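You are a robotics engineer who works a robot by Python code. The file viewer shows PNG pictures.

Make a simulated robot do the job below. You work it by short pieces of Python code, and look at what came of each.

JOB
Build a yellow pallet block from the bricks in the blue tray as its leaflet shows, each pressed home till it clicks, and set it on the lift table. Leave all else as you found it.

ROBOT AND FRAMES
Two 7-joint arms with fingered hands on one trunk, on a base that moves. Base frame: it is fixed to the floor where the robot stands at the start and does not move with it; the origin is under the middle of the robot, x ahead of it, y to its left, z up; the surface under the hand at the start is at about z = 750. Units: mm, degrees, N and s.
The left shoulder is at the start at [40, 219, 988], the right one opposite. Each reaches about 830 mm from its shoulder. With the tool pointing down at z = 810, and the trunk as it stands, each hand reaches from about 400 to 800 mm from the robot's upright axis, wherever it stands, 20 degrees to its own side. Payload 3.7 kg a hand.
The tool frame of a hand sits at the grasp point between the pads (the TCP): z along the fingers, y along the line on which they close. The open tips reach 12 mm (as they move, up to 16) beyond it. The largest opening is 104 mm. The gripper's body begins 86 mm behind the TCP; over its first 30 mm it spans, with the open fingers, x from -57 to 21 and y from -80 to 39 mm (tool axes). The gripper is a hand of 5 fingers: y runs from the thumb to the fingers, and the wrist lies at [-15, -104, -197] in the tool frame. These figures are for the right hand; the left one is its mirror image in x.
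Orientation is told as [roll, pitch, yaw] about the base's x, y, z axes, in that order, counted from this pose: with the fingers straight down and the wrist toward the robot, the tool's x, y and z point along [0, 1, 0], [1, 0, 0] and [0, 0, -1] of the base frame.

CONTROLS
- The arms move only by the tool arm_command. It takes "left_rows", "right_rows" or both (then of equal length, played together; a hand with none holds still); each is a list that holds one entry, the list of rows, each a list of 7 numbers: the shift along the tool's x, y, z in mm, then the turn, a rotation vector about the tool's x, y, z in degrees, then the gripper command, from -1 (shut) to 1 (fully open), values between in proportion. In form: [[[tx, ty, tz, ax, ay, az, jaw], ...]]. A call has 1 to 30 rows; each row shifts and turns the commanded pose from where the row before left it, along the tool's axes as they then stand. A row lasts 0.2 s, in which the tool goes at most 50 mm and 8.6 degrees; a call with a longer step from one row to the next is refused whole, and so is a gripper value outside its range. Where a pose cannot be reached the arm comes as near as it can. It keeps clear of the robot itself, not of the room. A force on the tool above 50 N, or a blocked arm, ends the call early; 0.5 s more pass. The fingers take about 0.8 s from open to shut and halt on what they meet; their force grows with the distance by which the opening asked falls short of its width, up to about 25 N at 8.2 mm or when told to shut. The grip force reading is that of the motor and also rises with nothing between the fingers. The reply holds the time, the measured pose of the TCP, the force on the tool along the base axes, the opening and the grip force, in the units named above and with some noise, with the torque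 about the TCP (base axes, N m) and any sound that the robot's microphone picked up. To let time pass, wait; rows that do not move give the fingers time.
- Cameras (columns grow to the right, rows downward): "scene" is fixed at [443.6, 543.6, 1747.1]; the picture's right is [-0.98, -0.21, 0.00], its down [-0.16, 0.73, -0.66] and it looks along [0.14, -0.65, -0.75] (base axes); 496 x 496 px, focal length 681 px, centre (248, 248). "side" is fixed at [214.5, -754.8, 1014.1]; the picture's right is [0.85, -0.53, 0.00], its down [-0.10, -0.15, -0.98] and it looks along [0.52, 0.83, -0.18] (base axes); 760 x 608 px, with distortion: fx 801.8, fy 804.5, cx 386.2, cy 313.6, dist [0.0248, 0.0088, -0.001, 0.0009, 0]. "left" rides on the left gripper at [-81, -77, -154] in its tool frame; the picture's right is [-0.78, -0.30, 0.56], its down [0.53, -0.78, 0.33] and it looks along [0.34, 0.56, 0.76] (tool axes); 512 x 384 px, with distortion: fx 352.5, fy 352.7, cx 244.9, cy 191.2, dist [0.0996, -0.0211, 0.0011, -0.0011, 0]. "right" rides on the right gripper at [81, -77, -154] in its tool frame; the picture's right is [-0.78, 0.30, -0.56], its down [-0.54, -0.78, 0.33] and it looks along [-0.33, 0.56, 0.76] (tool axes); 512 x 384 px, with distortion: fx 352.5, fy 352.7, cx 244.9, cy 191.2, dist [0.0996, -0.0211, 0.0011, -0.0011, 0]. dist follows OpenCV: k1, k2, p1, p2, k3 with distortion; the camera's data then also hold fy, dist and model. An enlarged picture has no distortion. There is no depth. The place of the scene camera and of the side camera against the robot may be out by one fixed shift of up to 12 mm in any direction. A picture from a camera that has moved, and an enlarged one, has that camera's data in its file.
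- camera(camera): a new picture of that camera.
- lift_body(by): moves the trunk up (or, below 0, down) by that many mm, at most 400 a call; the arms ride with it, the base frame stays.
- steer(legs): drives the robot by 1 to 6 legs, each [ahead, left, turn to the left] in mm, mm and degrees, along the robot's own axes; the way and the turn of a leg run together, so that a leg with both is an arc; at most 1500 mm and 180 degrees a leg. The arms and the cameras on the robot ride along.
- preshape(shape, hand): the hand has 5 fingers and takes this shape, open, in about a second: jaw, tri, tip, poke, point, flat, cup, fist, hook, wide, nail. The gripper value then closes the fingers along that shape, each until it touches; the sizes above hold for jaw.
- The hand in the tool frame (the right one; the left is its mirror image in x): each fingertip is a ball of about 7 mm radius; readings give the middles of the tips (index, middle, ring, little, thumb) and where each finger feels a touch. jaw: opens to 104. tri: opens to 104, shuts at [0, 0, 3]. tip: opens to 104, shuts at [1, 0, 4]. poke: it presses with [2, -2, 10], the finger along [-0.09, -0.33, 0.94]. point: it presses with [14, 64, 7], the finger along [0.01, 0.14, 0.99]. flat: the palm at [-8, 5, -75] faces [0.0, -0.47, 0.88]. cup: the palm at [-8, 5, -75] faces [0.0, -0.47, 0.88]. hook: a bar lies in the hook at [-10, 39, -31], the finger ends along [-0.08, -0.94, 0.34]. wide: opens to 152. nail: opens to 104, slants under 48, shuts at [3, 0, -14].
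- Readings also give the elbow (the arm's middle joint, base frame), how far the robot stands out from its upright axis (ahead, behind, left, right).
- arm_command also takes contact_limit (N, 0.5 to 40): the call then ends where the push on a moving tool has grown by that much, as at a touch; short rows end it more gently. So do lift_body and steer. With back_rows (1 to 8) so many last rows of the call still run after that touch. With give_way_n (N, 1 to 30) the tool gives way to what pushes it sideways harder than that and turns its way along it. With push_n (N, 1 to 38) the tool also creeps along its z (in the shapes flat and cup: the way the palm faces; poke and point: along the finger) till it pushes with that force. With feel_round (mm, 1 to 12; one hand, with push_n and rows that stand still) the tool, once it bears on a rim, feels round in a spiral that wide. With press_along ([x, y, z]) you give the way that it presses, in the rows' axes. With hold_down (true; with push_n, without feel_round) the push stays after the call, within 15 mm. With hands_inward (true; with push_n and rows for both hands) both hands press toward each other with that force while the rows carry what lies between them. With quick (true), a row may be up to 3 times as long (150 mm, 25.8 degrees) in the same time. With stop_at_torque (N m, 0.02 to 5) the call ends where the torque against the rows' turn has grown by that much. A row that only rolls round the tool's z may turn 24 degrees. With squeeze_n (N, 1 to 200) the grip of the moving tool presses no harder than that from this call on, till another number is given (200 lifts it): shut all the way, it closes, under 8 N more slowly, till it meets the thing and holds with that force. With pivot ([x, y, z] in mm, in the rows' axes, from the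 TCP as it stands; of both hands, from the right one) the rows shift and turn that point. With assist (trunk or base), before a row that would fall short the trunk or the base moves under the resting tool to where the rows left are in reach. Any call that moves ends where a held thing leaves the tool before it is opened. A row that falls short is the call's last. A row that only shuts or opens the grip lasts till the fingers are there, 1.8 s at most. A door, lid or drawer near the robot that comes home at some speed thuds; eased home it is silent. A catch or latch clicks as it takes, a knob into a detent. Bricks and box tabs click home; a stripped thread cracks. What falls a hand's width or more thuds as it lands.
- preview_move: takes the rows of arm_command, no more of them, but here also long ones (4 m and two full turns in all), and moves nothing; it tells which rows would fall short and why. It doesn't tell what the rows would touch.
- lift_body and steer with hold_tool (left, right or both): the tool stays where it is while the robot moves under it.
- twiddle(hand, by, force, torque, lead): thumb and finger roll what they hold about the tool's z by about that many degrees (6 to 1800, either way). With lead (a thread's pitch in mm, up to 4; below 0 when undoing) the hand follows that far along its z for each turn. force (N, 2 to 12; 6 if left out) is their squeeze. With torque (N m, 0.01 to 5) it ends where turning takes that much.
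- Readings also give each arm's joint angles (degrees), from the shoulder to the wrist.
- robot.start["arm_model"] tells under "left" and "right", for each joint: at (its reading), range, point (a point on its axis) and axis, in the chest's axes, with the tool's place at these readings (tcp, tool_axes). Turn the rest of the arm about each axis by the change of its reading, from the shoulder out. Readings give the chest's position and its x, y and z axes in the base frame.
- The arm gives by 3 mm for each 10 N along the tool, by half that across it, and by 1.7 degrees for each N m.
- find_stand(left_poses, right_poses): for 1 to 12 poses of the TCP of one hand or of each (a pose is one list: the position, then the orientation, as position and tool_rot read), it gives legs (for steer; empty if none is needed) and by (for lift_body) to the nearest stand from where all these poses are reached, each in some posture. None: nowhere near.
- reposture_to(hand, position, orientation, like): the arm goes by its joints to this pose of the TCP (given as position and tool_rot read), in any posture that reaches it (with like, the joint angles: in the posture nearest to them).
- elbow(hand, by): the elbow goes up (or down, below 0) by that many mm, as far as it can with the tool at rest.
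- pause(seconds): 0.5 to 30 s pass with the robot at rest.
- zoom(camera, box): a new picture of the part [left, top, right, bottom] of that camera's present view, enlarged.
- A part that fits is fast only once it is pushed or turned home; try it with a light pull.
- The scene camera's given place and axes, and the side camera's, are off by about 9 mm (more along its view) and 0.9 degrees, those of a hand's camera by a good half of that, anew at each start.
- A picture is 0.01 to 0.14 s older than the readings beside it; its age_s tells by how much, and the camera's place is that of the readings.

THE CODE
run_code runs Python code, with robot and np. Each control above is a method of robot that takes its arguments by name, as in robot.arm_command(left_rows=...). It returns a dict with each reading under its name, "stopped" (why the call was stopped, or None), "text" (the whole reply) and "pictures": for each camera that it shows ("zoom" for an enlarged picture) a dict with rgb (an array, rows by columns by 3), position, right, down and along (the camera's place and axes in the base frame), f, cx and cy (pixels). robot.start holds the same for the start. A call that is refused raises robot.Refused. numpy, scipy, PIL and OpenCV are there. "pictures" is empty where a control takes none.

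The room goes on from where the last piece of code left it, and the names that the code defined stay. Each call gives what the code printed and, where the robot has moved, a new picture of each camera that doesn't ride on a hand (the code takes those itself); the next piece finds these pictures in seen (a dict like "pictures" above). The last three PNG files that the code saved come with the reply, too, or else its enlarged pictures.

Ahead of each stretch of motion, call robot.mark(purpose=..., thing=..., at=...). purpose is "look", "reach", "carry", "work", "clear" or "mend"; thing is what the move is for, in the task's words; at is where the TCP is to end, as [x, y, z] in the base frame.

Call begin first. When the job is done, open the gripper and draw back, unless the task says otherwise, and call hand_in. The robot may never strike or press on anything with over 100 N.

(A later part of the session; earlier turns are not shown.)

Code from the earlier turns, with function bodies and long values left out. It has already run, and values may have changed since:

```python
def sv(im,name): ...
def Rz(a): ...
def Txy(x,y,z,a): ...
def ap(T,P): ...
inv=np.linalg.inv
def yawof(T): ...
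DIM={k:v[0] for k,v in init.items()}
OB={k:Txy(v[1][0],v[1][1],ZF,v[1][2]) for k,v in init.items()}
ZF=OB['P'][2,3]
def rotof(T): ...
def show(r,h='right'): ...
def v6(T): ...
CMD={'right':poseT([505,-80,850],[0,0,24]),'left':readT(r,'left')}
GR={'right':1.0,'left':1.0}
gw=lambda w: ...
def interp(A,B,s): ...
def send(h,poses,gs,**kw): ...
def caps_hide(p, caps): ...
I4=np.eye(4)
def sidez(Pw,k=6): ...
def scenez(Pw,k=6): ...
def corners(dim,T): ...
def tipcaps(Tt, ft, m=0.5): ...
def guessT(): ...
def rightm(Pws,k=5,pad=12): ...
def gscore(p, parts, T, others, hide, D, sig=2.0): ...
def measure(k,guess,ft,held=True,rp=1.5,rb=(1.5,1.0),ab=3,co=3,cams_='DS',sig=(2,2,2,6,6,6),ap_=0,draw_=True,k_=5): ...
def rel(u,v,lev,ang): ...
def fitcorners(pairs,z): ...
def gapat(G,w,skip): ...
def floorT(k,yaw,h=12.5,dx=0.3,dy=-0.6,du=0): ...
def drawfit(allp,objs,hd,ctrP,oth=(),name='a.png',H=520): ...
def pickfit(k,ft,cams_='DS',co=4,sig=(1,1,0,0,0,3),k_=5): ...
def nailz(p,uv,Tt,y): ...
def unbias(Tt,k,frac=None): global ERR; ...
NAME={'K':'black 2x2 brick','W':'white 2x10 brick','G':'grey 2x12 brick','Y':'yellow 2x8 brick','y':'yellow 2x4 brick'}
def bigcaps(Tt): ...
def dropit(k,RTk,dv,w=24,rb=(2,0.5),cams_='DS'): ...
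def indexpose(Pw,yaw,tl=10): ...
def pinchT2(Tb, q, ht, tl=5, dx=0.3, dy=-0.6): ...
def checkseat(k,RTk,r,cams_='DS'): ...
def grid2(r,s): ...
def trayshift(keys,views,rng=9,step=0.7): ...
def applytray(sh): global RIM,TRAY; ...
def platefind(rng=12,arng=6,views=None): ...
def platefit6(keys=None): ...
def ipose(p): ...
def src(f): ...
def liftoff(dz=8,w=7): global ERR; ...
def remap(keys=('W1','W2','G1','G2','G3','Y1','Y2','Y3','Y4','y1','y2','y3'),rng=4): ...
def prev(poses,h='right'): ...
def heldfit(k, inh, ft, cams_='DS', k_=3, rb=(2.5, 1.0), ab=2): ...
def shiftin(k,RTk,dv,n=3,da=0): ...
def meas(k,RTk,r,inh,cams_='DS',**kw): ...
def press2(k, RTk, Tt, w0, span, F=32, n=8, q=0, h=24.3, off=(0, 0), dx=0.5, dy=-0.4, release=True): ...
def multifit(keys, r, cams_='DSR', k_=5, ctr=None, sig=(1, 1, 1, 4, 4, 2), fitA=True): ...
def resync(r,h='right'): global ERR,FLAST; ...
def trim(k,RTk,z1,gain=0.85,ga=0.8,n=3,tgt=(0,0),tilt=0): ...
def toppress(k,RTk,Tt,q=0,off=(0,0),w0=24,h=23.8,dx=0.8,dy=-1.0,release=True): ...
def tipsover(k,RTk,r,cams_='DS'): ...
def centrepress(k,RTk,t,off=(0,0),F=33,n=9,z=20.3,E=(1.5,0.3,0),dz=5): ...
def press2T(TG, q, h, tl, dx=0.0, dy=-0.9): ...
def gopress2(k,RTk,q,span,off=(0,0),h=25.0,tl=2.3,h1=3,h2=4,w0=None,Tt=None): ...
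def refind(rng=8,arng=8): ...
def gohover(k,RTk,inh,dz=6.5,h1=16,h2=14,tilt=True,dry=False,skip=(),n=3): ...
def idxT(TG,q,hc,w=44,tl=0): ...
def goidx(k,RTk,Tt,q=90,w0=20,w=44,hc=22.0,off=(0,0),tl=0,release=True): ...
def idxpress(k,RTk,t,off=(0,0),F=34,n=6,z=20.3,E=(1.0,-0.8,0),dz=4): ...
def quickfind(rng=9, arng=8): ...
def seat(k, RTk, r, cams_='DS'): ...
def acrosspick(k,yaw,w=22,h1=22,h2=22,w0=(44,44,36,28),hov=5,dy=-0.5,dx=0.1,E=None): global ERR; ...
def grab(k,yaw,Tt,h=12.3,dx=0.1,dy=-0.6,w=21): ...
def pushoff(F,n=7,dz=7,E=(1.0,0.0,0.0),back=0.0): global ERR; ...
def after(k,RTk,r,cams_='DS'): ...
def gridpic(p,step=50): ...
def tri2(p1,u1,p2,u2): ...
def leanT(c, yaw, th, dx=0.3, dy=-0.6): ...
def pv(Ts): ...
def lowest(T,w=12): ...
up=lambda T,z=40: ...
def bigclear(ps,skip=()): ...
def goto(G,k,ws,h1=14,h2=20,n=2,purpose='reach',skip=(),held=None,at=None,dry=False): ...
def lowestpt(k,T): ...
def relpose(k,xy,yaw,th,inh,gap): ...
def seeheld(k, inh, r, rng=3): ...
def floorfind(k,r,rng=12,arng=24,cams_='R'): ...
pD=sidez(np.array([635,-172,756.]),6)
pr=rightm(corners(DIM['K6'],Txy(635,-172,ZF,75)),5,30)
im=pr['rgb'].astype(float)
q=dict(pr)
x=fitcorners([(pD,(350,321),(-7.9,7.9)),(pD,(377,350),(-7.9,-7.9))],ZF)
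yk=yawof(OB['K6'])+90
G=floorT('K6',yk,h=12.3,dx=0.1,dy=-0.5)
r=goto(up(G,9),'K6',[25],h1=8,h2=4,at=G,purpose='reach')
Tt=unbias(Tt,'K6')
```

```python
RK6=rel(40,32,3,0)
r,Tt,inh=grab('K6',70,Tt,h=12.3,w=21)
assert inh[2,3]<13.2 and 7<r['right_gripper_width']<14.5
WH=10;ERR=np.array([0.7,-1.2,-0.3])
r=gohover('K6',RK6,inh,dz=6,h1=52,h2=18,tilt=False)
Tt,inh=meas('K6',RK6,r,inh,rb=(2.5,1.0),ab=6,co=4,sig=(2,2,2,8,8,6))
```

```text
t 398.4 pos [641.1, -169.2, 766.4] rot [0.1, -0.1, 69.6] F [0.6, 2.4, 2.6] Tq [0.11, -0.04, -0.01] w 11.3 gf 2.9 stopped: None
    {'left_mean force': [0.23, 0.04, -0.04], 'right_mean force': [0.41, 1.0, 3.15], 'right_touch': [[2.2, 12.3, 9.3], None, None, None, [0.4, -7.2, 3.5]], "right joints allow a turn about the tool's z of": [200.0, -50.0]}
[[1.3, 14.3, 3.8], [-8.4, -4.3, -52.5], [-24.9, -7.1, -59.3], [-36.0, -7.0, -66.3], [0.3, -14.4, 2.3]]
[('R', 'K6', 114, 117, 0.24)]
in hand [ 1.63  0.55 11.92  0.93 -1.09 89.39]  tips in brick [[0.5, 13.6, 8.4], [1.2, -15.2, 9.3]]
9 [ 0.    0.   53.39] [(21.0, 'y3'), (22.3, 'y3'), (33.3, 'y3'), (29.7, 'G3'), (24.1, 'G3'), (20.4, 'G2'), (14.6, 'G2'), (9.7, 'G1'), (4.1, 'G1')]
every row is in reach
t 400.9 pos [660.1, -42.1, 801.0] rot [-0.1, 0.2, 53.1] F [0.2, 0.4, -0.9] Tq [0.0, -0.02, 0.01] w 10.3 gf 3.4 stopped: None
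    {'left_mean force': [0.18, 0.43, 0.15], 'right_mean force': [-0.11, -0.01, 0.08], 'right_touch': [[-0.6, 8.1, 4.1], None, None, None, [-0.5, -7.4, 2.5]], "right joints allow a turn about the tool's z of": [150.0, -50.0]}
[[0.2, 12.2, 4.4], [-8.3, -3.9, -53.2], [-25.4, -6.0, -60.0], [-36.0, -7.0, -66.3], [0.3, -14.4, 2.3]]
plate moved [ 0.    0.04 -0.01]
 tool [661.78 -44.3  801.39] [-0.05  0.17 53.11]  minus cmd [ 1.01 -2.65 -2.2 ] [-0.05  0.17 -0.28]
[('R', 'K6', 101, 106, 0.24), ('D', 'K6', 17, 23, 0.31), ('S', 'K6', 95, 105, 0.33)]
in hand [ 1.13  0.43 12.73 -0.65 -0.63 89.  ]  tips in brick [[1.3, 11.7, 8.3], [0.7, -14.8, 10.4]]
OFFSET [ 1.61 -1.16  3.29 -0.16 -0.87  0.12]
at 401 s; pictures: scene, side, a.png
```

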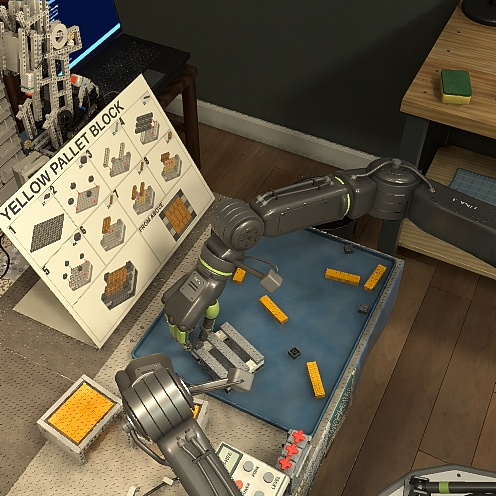

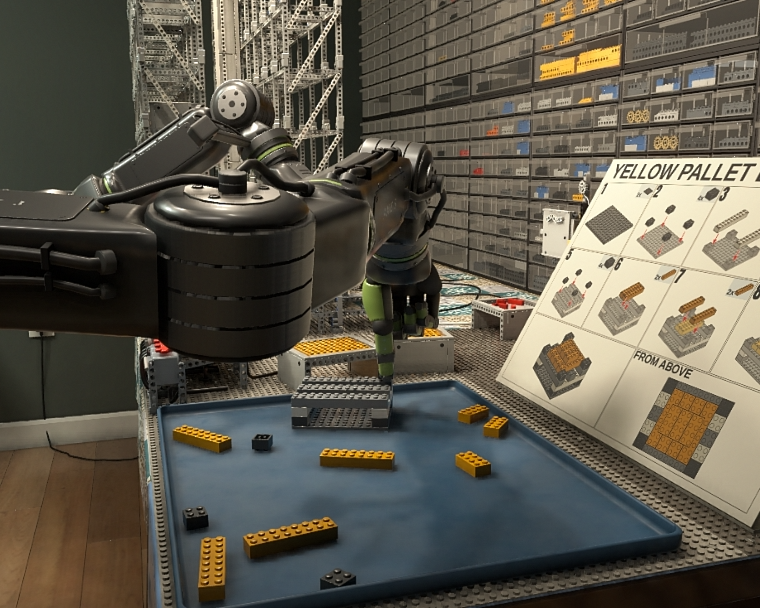

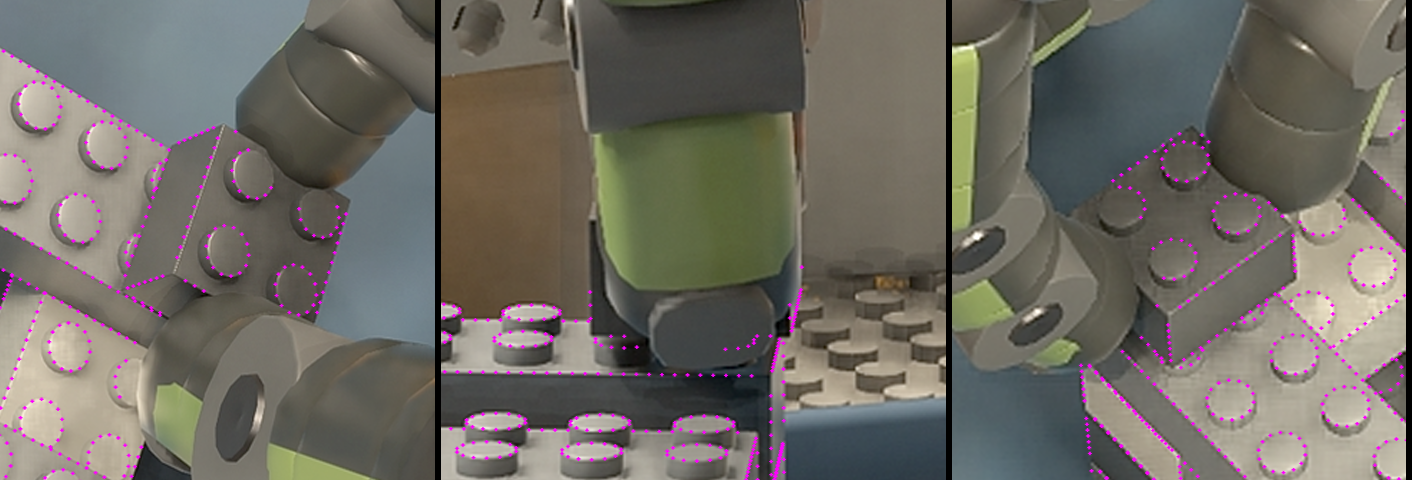

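```python
r=trim('K6',RK6,2.2,gain=0.85,ga=0,n=3)
Tt,inh=meas('K6',RK6,r,inh)
```

```text
t 401.8 pos [659.3, -41.6, 801.4] rot [-0.1, 0.2, 53.1] F [0.2, 0.5, 0.1] Tq [0.0, -0.01, -0.01] w 9.8 gf 3.0 stopped: None
    {'left_mean force': [-0.06, 0.02, 0.35], 'right_mean force': [-0.08, 0.43, -0.57], 'right_touch': [[-0.1, 7.7, 3.9], None, None, None, [-0.5, -8.2, 3.4]], "right joints allow a turn about the tool's z of": [150.0, -50.0]}
plate moved [-0.01  0.01  0.  ]
 tool [661.36 -42.69 800.28] [-0.06  0.15 53.11]  minus cmd [ 1.12 -2.64 -2.22] [-0.06  0.15 -0.28]
[('R', 'K6', 99, 104, 0.24), ('D', 'K6', 27, 29, 0.17), ('S', 'K6', 100, 104, 0.32)]
in hand [ 1.13  0.73 12.85 -0.43 -1.06 90.7 ]  tips in brick [[0.9, 11.4, 8.5], [1.2, -15.2, 10.4]]
OFFSET [ 0.35  0.19  2.04 -0.56 -1.01 -1.58]
at 402 s; pictures: scene, side, a.png
```

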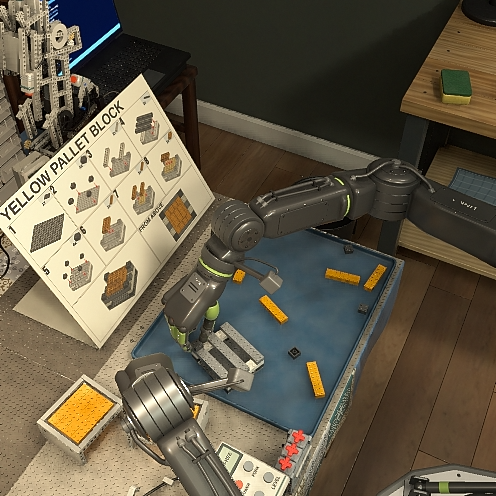

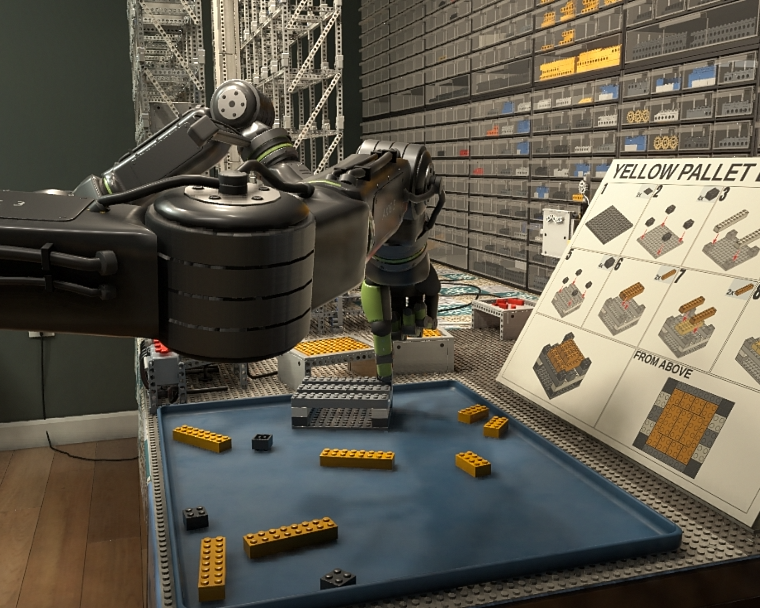

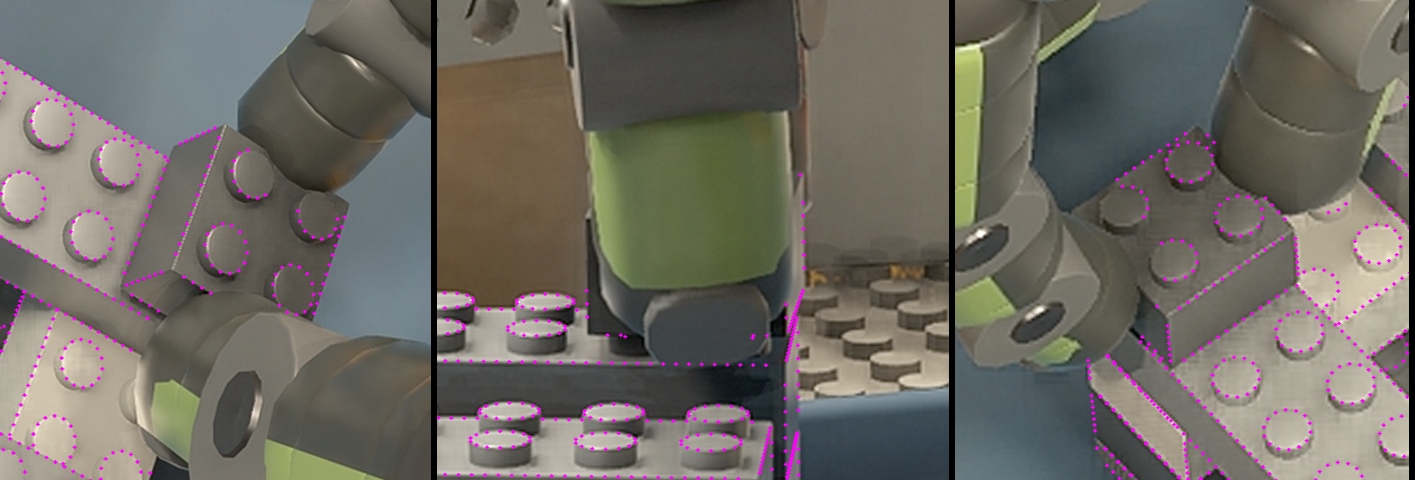

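```python
r=trim('K6',RK6,1.3,gain=0.6,ga=0.6,n=2)
Tt,inh=meas('K6',RK6,r,inh)
```

```text
t 402.8 pos [661.0, -41.2, 801.5] rot [0.0, 0.2, 54.2] F [-0.5, -0.7, -0.6] Tq [-0.04, 0.03, 0.01] w 9.8 gf 3.6 stopped: None
    {'right_touch': [[0.2, 7.8, 3.4], None, None, None, [-0.3, -8.1, 3.1]], "right joints allow a turn about the tool's z of": [150.0, -50.0]}
plate moved [ 0.01 -0.01 -0.  ]
 tool [661.76 -42.03 800.5 ] [-0.02  0.11 54.12]  minus cmd [ 1.74 -2.02 -1.25] [-0.02  0.11 -0.22]
[('R', 'K6', 101, 104, 0.23), ('D', 'K6', 17, 23, 0.32), ('S', 'K6', 101, 104, 0.4)]
in hand [ 1.13  0.75 12.93 -0.21 -1.01 90.84]  tips in brick [[0.9, 11.4, 8.6], [1.2, -15.2, 10.5]]
OFFSET [ 0.27  0.98  2.2  -0.61 -0.8  -0.71]
at 403 s; pictures: scene, side, a.png
```

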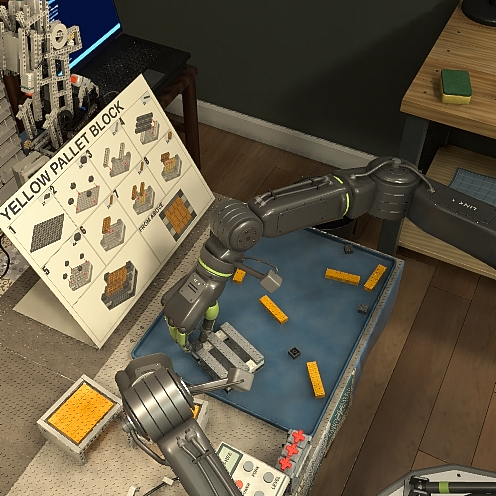

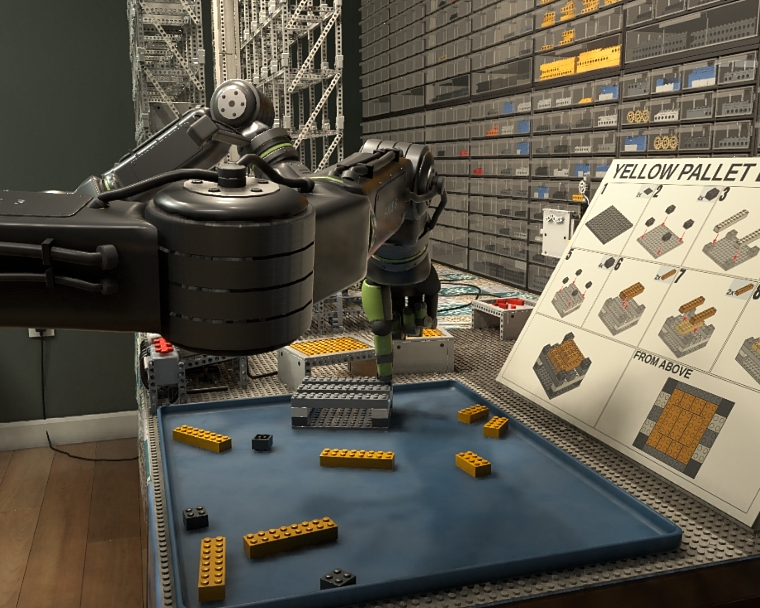

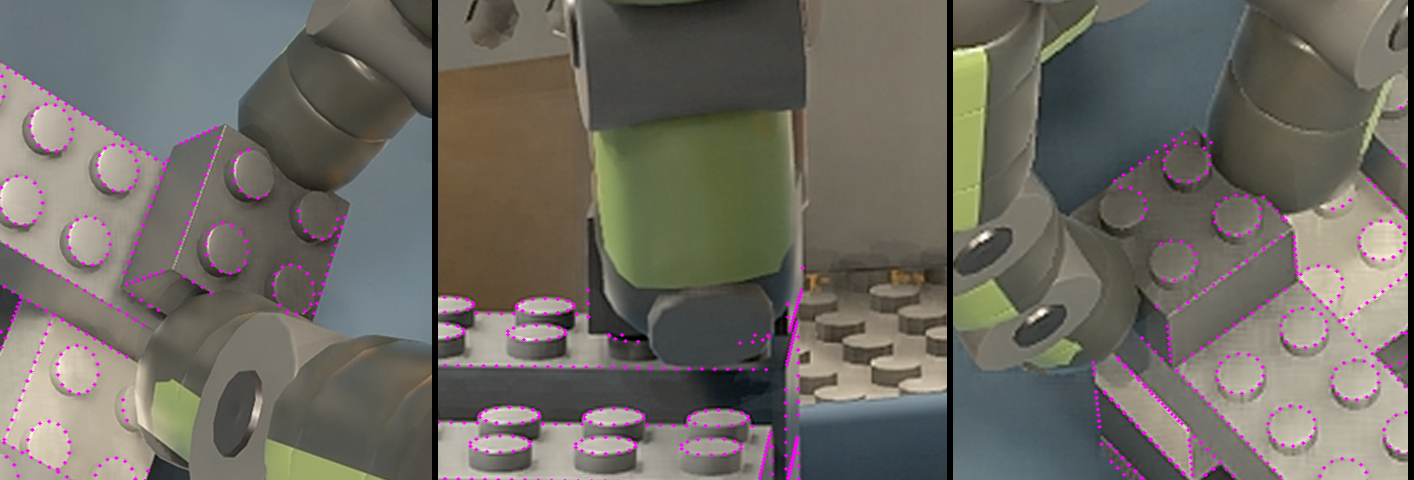

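```python
def letgo(k,RTk,w=20,cams_='DS'):
    A=CMD['right'];robot.mark(purpose='clear',thing=NAME[k[0]],at=A[:3,3].tolist())
    r=send('right',[A],gw(w))
    Tt,_=measure(k,RTk@Txy(0,0,1.5,0),r['right_fingertips'],held=False,rp=1.0,rb=(2,0.5),ab=5 if DIM[k][0]<3 else 1,cams_=cams_,k_=5 if DIM[k][0]<5 else 3)
    print('LANDED',v6(inv(OB['P']@RTk)@OB[k]));return r,Tt
r,Tt=letgo('K6',RK6)
```

```text
t 404.3 pos [661.1, -41.5, 801.1] rot [0.0, 0.3, 54.2] F [-1.4, -1.1, -0.1] Tq [0.0, -0.04, 0.03] w 16.6 gf 0.0 stopped: None
    {'left_mean force': [-0.14, -0.09, 0.07], 'right_mean force': [0.05, -0.02, -0.06], "right joints allow a turn about the tool's z of": [150.0, -50.0]}
plate moved [ 0.03 -0.02  0.  ]
 tool [661.84 -42.41 800.3 ] [-0.02  0.11 54.11]  minus cmd [ 1.82 -2.4  -1.46] [-0.02  0.11 -0.23]
[('R', 'K6', 144, 146, 0.2), ('D', 'K6', 17, 18, 0.49), ('S', 'K6', 137, 142, 0.3)]
in hand [ 1.07  0.62 13.22  0.39 -0.12 90.09]  tips in brick [[0.7, 16.7, 8.5], [1.3, -18.9, 10.2]]
LANDED [ 0.59  0.61  1.74 -0.44  0.16  0.02]
at 404 s; pictures: scene, side, a.png
```

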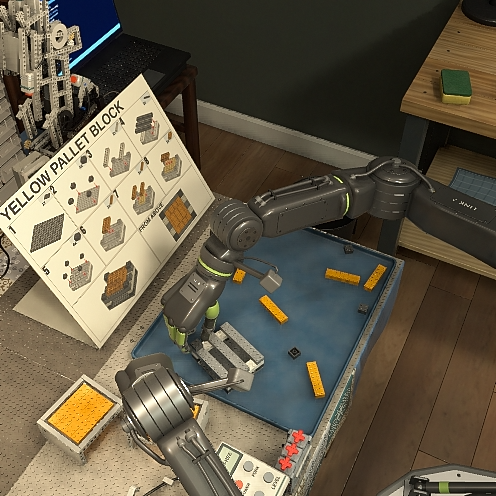

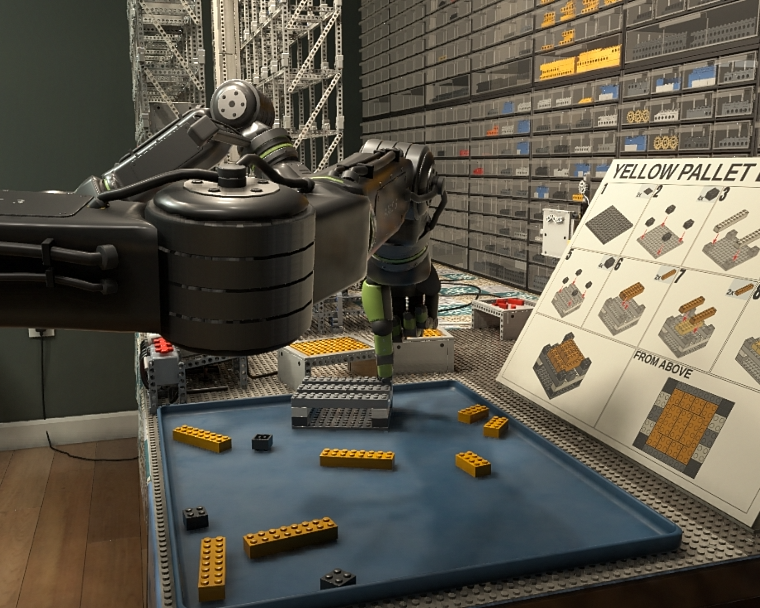

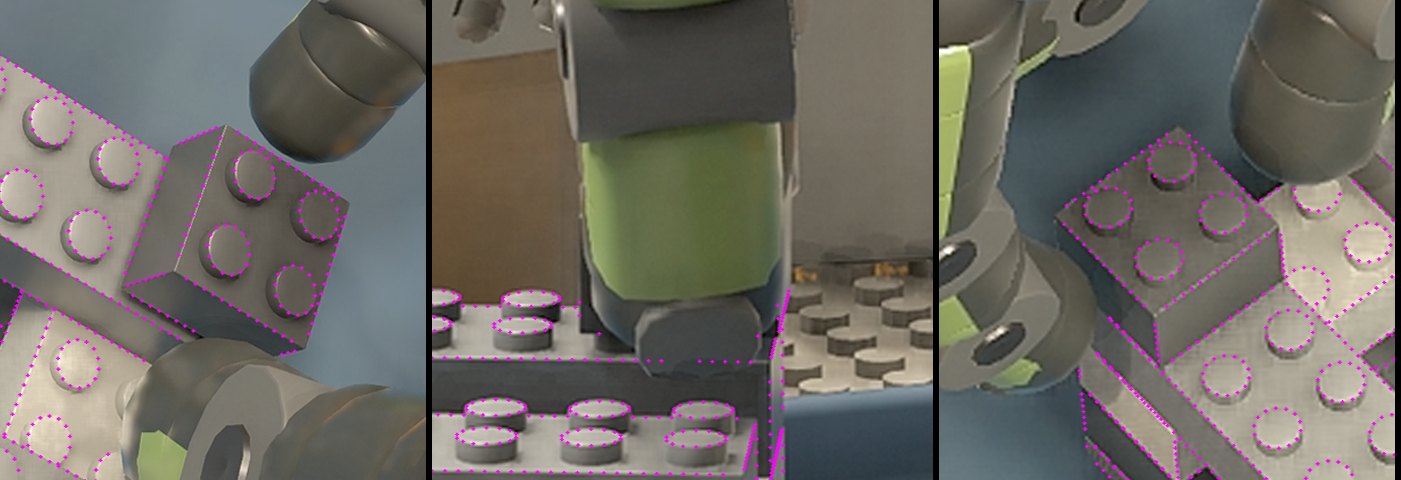

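```python
r=goidx('K6',RK6,Tt,w0=20,off=(0,0),hc=21.5,release=False)
def recheck(k,RTk,r,cams_='DS'):
    Tt,_=measure(k,inv(OB['P'])@OB[k],r['right_fingertips'],held=False,rp=1.5,ap_=0.7,rb=(1.5,0.5),ab=3 if DIM[k][0]<3 else 0.7,cams_=cams_,k_=4 if DIM[k][0]<5 else 3,co=4)
    t=ap(inv(OB['P']@RTk)@Tt,np.array(r['right_fingertips'])[[0,4]]);print('BRICK',v6(inv(OB['P']@RTk)@OB[k]),'TIPS',t.round(1).tolist());return Tt,t
Tt,t=recheck('K6',RK6,r)
```

```text
t 406.2 pos [639.9, -65.7, 811.2] rot [-0.4, 0.0, 54.1] F [0.0, -0.8, 0.3] Tq [0.02, -0.01, 0.0] w 44.7 gf 0.1 stopped: None
    {"right joints allow a turn about the tool's z of": [170.0, -70.0]}
[[0.1, 29.1, 3.9], [-8.3, -2.9, -47.8], [-25.3, -7.1, -56.2], [-37.2, -7.5, -62.5], [0.3, -29.7, 2.4]]
plate moved [ 0.    0.   -0.01]
 tool [641.78 -65.55 810.1 ] [-0.09  0.02 54.15]  minus cmd [ 0.28 -2.88 -2.08] [-0.1   0.13 -0.07]
[('R', 'K6', 89, 93, 0.3), ('D', 'K6', 64, 71, 0.47), ('S', 'K6', 89, 102, 0.25)]
in hand [-1.65 31.05 23.12  0.97 -0.69 90.06]  tips in brick [[-1.8, -2.3, 19.2], [-1.9, -61.1, 19.6]]
BRICK [ 0.62  0.55  1.63 -1.08  0.08  0.1 ] TIPS [[-1.2, -1.4, 20.8], [-1.2, -60.2, 22.4]]
at 406 s; pictures: scene, side, a.png
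```

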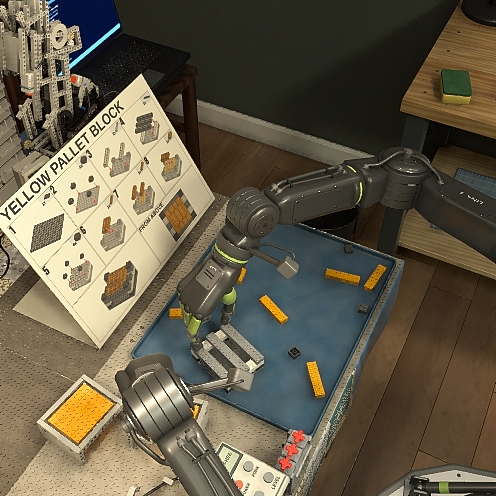

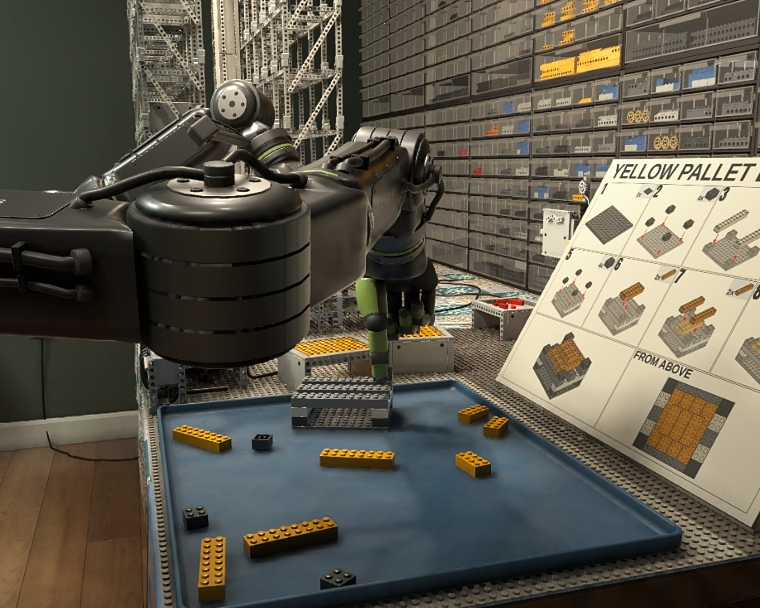

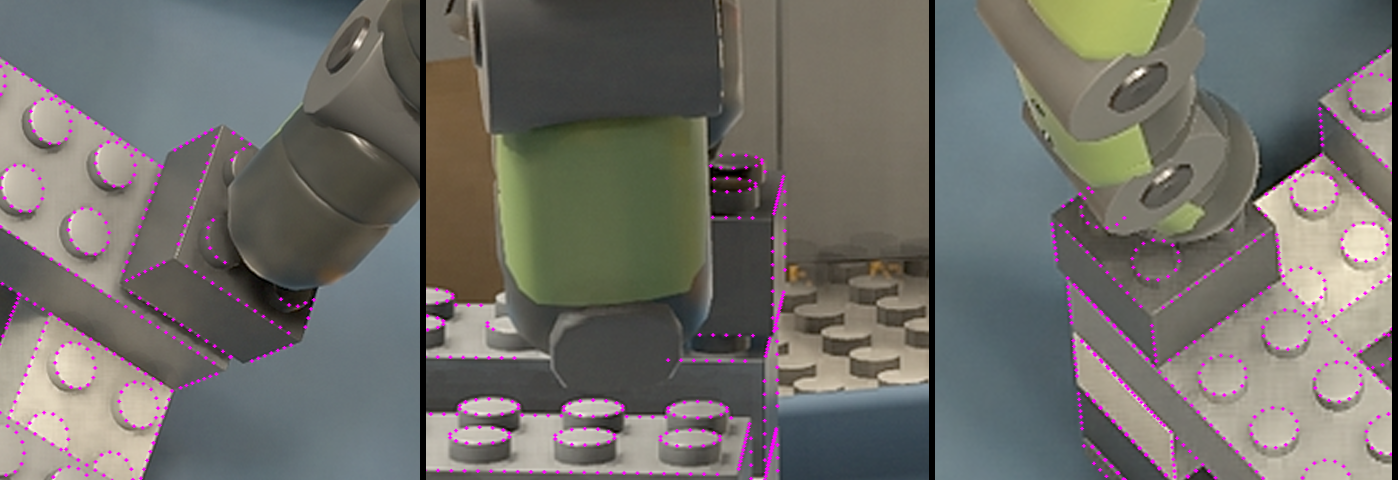

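```python
def drag(k,RTk,dv,F=2,n0=2,n1=3,n2=1):
    TG=OB['P']@RTk;A=CMD['right'];d=A[:3,:3].T@TG[:3,:3]@np.array([dv[0],dv[1],0.]);g=GR['right']
    rows=[[0,0,0,0,0,0,g]]*n0+[[d[0]/n1,d[1]/n1,0,0,0,0,g]]*n1+[[0,0,0,0,0,0,g]]*n2
    robot.mark(purpose='work',thing=NAME[k[0]],at=(A[:3,3]+A[:3,:3]@d).tolist())
    r=robot.arm_command(right_rows=[rows],push_n=F);show(r)
    CMD['right'][:3,3]=r['right_position'];return r
r=drag('K6',RK6,(-1.3,-1.2),F=1.5);ERR=np.array([1.5,0,-1.0])
Tt,t=recheck('K6',RK6,r)
```

```text
t 407.9 pos [640.5, -65.2, 809.8] rot [-0.3, -0.2, 54.2] F [-1.8, -0.3, 1.8] Tq [0.09, -0.03, -0.02] w 42.8 gf 0.0 stopped: None
    {'right_touch': [[0.8, 30.0, 11.9], None, None, None, None], "right joints allow a turn about the tool's z of": [170.0, -70.0]}
plate moved [-0.03  0.01  0.01]
 tool [640.15 -65.6  808.69] [-0.23 -0.35 54.19]  minus cmd [-0.35 -0.4  -1.11] [-0.24 -0.24 -0.04]
[('R', 'K6', 84, 85, 0.15), ('D', 'K6', 61, 71, 0.22), ('S', 'K6', 85, 98, 0.27)]
in hand [-2.33 31.32 22.27  0.18 -1.04 90.36]  tips in brick [[-2.2, -2.5, 18.4], [-2.1, -61.3, 19.1]]
BRICK [ 0.06 -0.05  1.27 -0.39 -0.79 -0.17] TIPS [[-2.4, -2.4, 19.6], [-2.4, -61.2, 20.7]]
at 408 s; pictures: scene, side, a.png
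```

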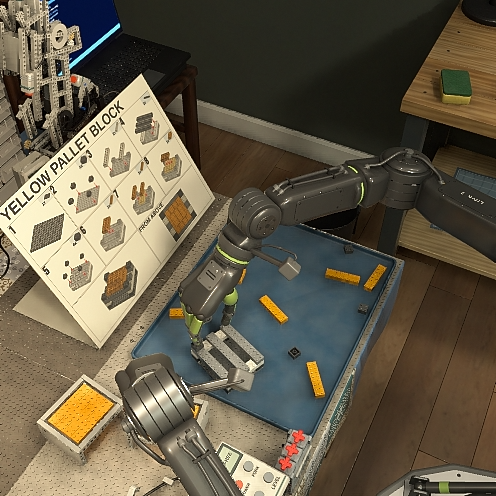

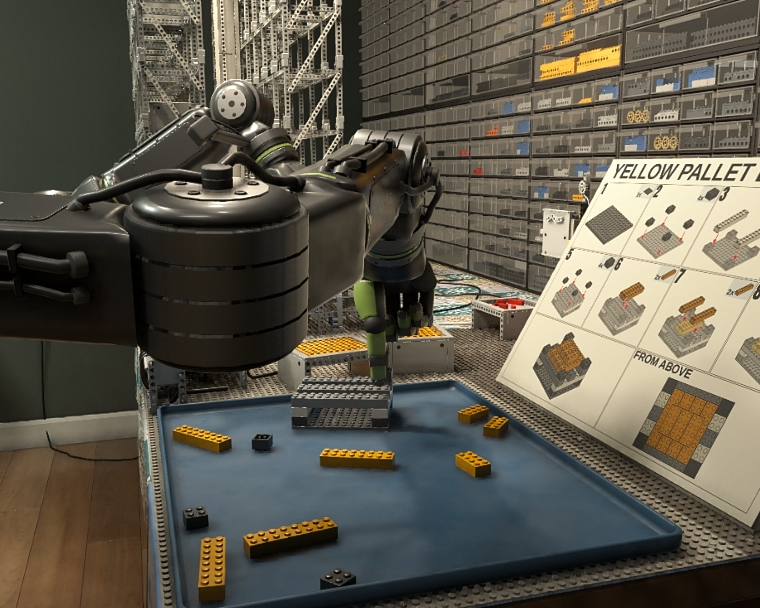

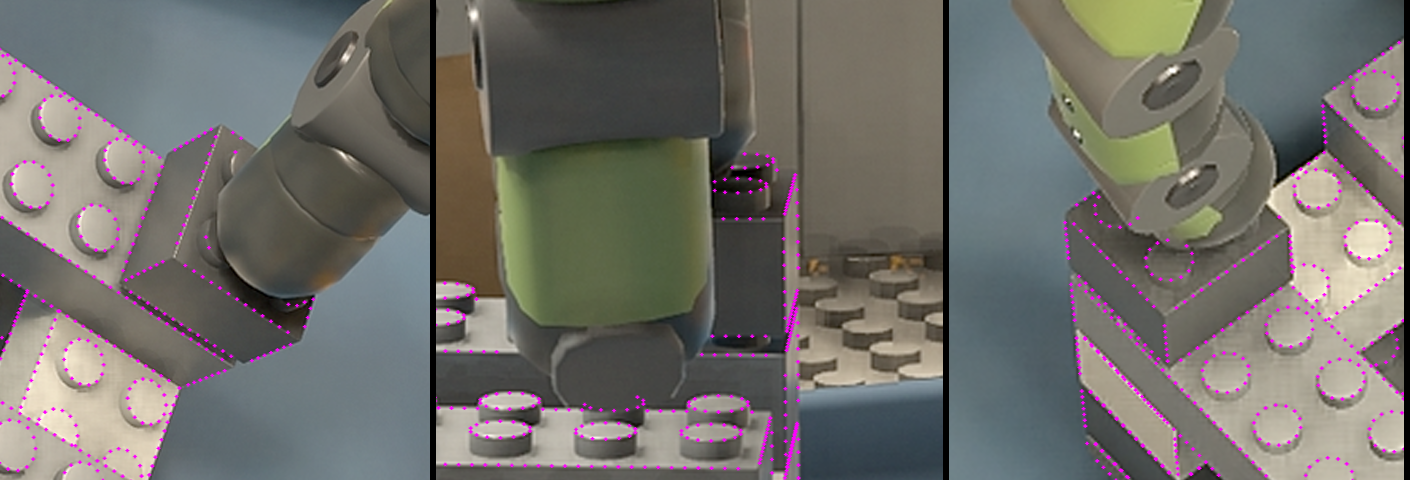

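```python
def recentre(k,RTk,t,off=(0,-1.0),dz=0.8):
    TG=OB['P']@RTk;d=TG[:3,:3]@np.array([off[0]-t[0,0],off[1]-t[0,1],dz]);A=CMD['right'];B=Txy(*d,0)@A
    robot.mark(purpose='work',thing=NAME[k[0]],at=B[:3,3].tolist())
    return send('right',[Txy(0,0,0.5*abs(dz),0)@interp(A,B,.5),B],GR['right'])
r=recentre('K6',RK6,t,dz=1.0)
r=pushoff(24,n=6,E=(1.0,-0.5,-0.5),dz=8,back=1.5)
Tt=after('K6',RK6,r)
```

```text
t 408.5 pos [641.4, -65.8, 809.5] rot [-0.3, -0.1, 54.2] F [-0.5, 1.3, 0.9] Tq [0.08, 0.01, -0.03] w 43.2 gf 0.0 stopped: None
    {'right_touch': [[2.9, 31.2, 12.3], None, None, None, None], "right joints allow a turn about the tool's z of": [170.0, -70.0]}
t 410.2 pos [642.1, -64.5, 805.5] rot [-0.2, -2.4, 54.0] F [-2.1, -2.1, 24.1] Tq [0.6, -0.35, 0.03] w 42.8 gf 0.0 stopped: None
    {'left_mean force': [0.0, 0.02, -0.14], 'right_mean force': [-1.9, -0.69, 22.21], 'right_touch': [[3.0, 28.4, 12.3], None, None, None, None], "right joints allow a turn about the tool's z of": [170.0, -70.0], 'heard': 'click'}
[[0.1, 27.7, 4.3], [-8.3, -2.9, -47.8], [-25.3, -7.1, -56.2], [-37.2, -7.5, -62.5], [0.3, -29.7, 2.4]]
t 411.3 pos [641.3, -67.5, 814.6] rot [0.1, -0.1, 54.2] F [0.2, 0.0, -0.4] Tq [0.05, 0.02, -0.04] w 45.5 gf 0.1 stopped: None
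    {"right joints allow a turn about the tool's z of": [170.0, -70.0]}
[(2561, 1.4, [2.0, 0.0]), (2211, 2.7, [1.0, 1.0]), (2055, 0.0, [2.0, 0.0])]
[('R', 'A', 3135, 3405, 0.26), ('D', 'A', 2958, 3156, 0.32), ('S', 'A', 2647, 3467, 0.25)]
plate moved [-0.46  0.23  0.06]
 tool [642.01 -66.95 813.77] [ 0.09 -0.22 54.08]  minus cmd [ 0.71  0.55 -0.83] [ 0.08 -0.11 -0.14]
[(160, (0, 0, 0)), (112, (0.7, 0, -5.0)), (112, (0.7, 5, 0)), (100, (0.7, -5, 0)), (86, (0.7, 0, 5.0)), (80, (1.45, 0, 0))]
[('R', 'K6', 108, 113, 0.27), ('D', 'K6', 62, 69, 0.43), ('S', 'K6', 123, 129, 0.4)]
PLATE [611.32 -43.68 -34.57] SEAT [ 0.09 -0.04  0.05  0.03 -0.43 -0.11]
K6 flush
at 411 s; pictures: scene, side, a.png
```

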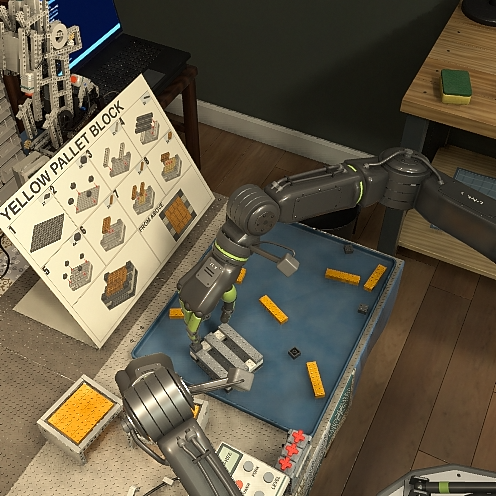

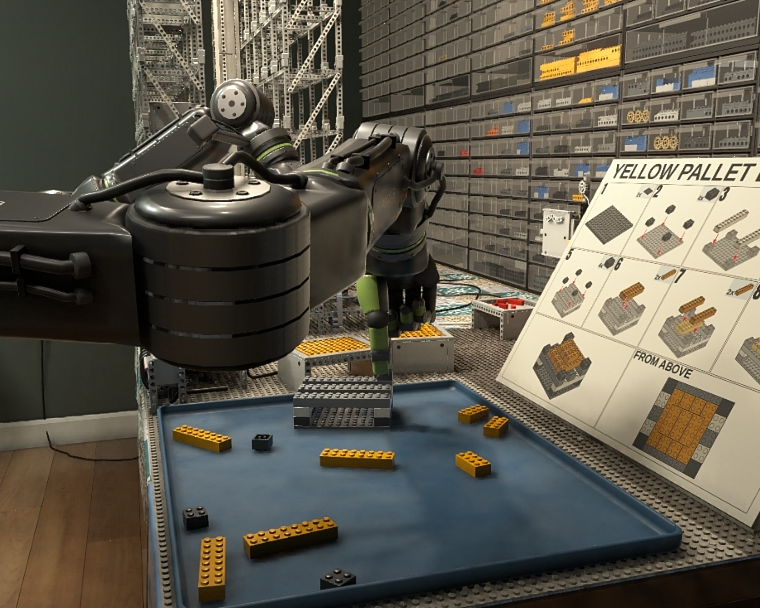

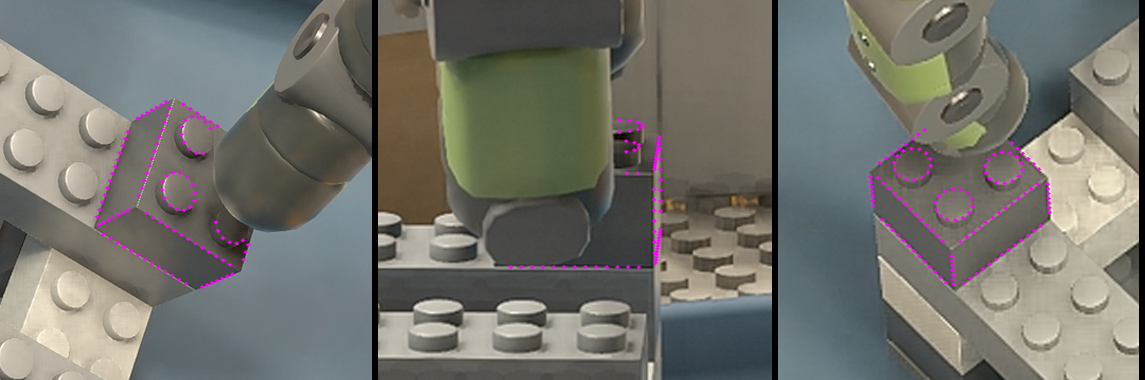

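```python
print(gapat(floorT('K8',82,h=12.3),22,('K8',)),gapat(floorT('K7',21,h=12.3),22,('K7',)),gapat(floorT('K7',111,h=12.3),22,('K7',)))
r,Tt=acrosspick('K8',82,h1=14,h2=40,hov=7,E=(1.0,-1.0,0.5))
```

```text
[(4.1, 'rim'), (16.3, 'Y3')] [(-9.7, 'rim'), (46.7, 'Y3')] [(-8.6, 'rim'), (35.6, 'Y2')]
13 [ 0.    0.   81.97] [(6.9, 'K6'), (9.3, 'K6'), (13.6, 'K6'), (24.5, 'G2'), (25.2, 'G3'), (36.0, 'G3'), (44.5, 'Y1'), (49.4, 'Y1'), (49.8, 'K8'), (29.7, 'K8'), (17.9, 'K8'), (10.9, 'K8'), (3.6, 'K8')]
every row is in reach
t 415.0 pos [392.7, -200.6, 773.7] rot [0.2, 0.0, 81.9] F [0.1, 0.3, -0.5] Tq [0.04, -0.03, -0.01] w 20.7 gf 0.0 stopped: None
    {'left_mean force': [-0.13, 0.17, -0.09], 'right_mean force': [0.02, -0.06, 0.14], "right joints allow a turn about the tool's z of": [50.0, -170.0]}
[[-0.5, 17.6, 4.6], [-9.3, -3.5, -47.1], [-25.0, -7.3, -54.4], [-35.3, -7.5, -62.0], [0.2, -19.8, 3.3]]
[('R', 'K8', 110, 122, 0.29), ('D', 'K8', 42, 45, 0.4)]
K8 moved [ 0.12  0.43  0.    0.    0.   -0.29]
 tool [ 394.86 -200.65  772.41] [ 0.02 -0.03 81.97]  minus cmd [0.51 3.24 0.11] [ 0.02 -0.03  0.01]
tips in brick [[-0.7, 21.8, 14.4], [-1.2, -15.6, 15.7]] TCP over floor 19.01
at 415 s; pictures: scene, side, a.png
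```

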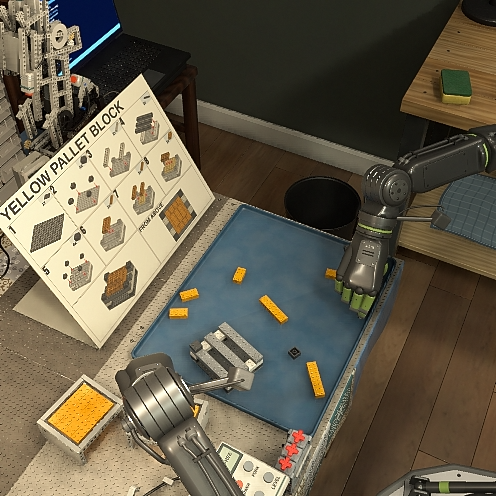

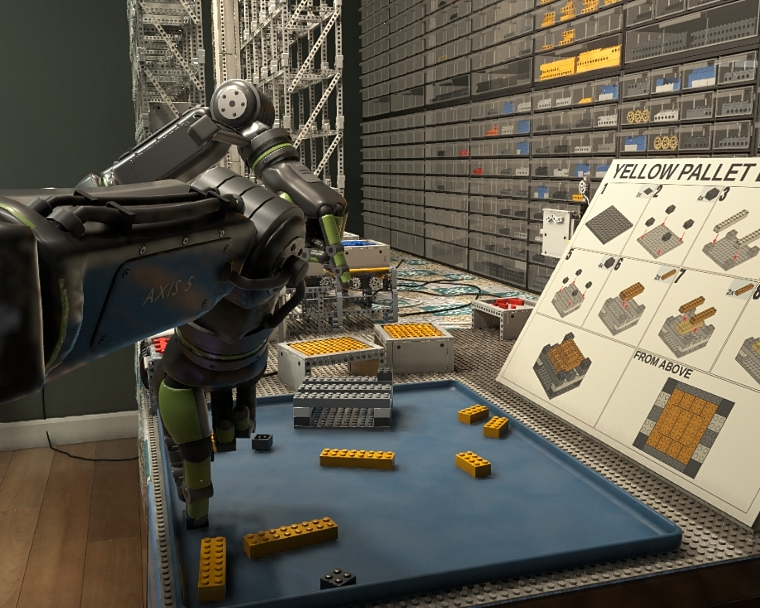

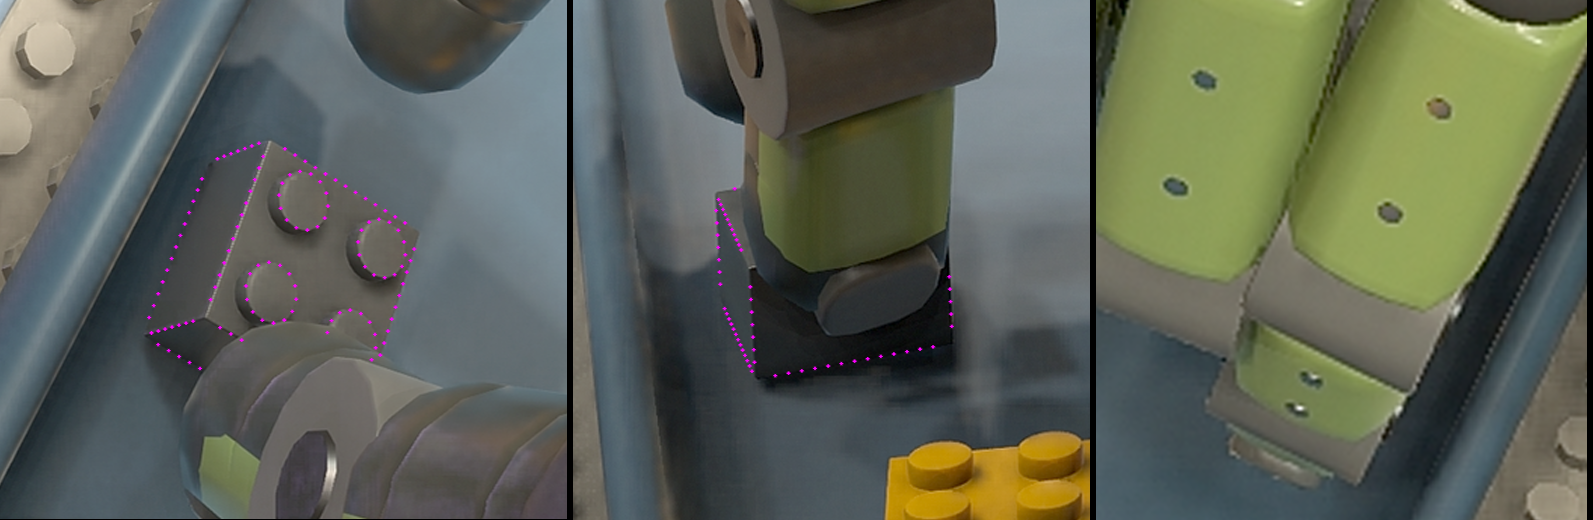

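```python
RK8=rel(-40,32,3,0)
r,Tt,inh=grab('K8',82,Tt,h=12.3,w=21)
assert inh[2,3]<13.2 and 7<r['right_gripper_width']<14.5
WH=10;ERR=np.array([0.8,0.5,-0.8])
r=gohover('K8',RK8,inh,dz=6.5,h1=52,h2=22,tilt=False)
Tt,inh=meas('K8',RK8,r,inh,rb=(2.5,1.0),ab=6,co=4.5,sig=(2,2,2,8,8,6))
```

```text
t 416.6 pos [393.9, -204.9, 767.2] rot [0.1, 0.1, 81.4] F [0.0, 1.1, 2.2] Tq [0.06, -0.02, 0.03] w 12.1 gf 2.6 stopped: None
    {'left_mean force': [0.31, -0.22, -0.04], 'right_mean force': [0.36, 0.98, 3.24], 'right_touch': [[2.2, 11.6, 8.1], None, None, None, [0.2, -6.6, 2.7]], "right joints allow a turn about the tool's z of": [50.0, -170.0]}
[[0.1, 13.5, 4.0], [-7.5, -2.2, -48.6], [-25.1, -7.3, -56.0], [-36.9, -8.1, -62.2], [0.3, -13.3, 2.9]]
[('R', 'K8', 104, 104, 0.34)]
in hand [ 0.4   0.93 12.05  2.17 -2.63 89.01]  tips in brick [[0.5, 12.1, 8.7], [-0.1, -14.7, 8.4]]
14 [ 0.    0.   54.46] [(5.3, 'rim'), (5.6, 'rim'), (9.5, 'rim'), (22.0, 'rim'), (38.2, 'rim'), (54.4, 'rim'), (43.4, 'K5'), (43.3, 'K5'), (24.0, 'G3'), (22.1, 'G3'), (19.5, 'G2'), (13.4, 'G2'), (9.2, 'G1'), (4.3, 'G1')]
every row is in reach
t 420.7 pos [597.6, 5.3, 805.3] rot [-0.2, -0.3, 54.5] F [0.3, -1.0, -0.5] Tq [0.02, 0.0, -0.01] w 12.0 gf 3.1 stopped: None
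    {'left_mean force': [0.0, 0.16, -0.13], 'right_mean force': [0.36, -0.17, -0.36], 'right_touch': [[1.1, 8.3, 3.7], None, None, None, [1.3, -8.8, 3.8]], "right joints allow a turn about the tool's z of": [150.0, -100.0]}
[[2.1, 13.1, 4.1], [-7.7, -3.3, -53.4], [-24.6, -7.0, -60.1], [-35.6, -7.4, -66.4], [-0.1, -13.4, 3.3]]
plate moved [ 0.01 -0.03 -0.02]
 tool [597.76   4.69 804.22] [-0.09 -0.31 54.38]  minus cmd [ 2.49  0.48 -0.48] [-0.09 -0.31 -0.08]
[('R', 'K8', 92, 96, 0.27), ('D', 'K8', 43, 52, 0.32), ('S', 'K8', 38, 98, 0.47)]
in hand [ 0.32  0.3  12.24  1.2  -1.31 88.71]  tips in brick [[-1.5, 12.6, 8.5], [0.1, -13.9, 8.5]]
OFFSET [ 1.46  0.39  6.63 -1.28 -0.15  0.25]
at 421 s; pictures: scene, side, a.png
```

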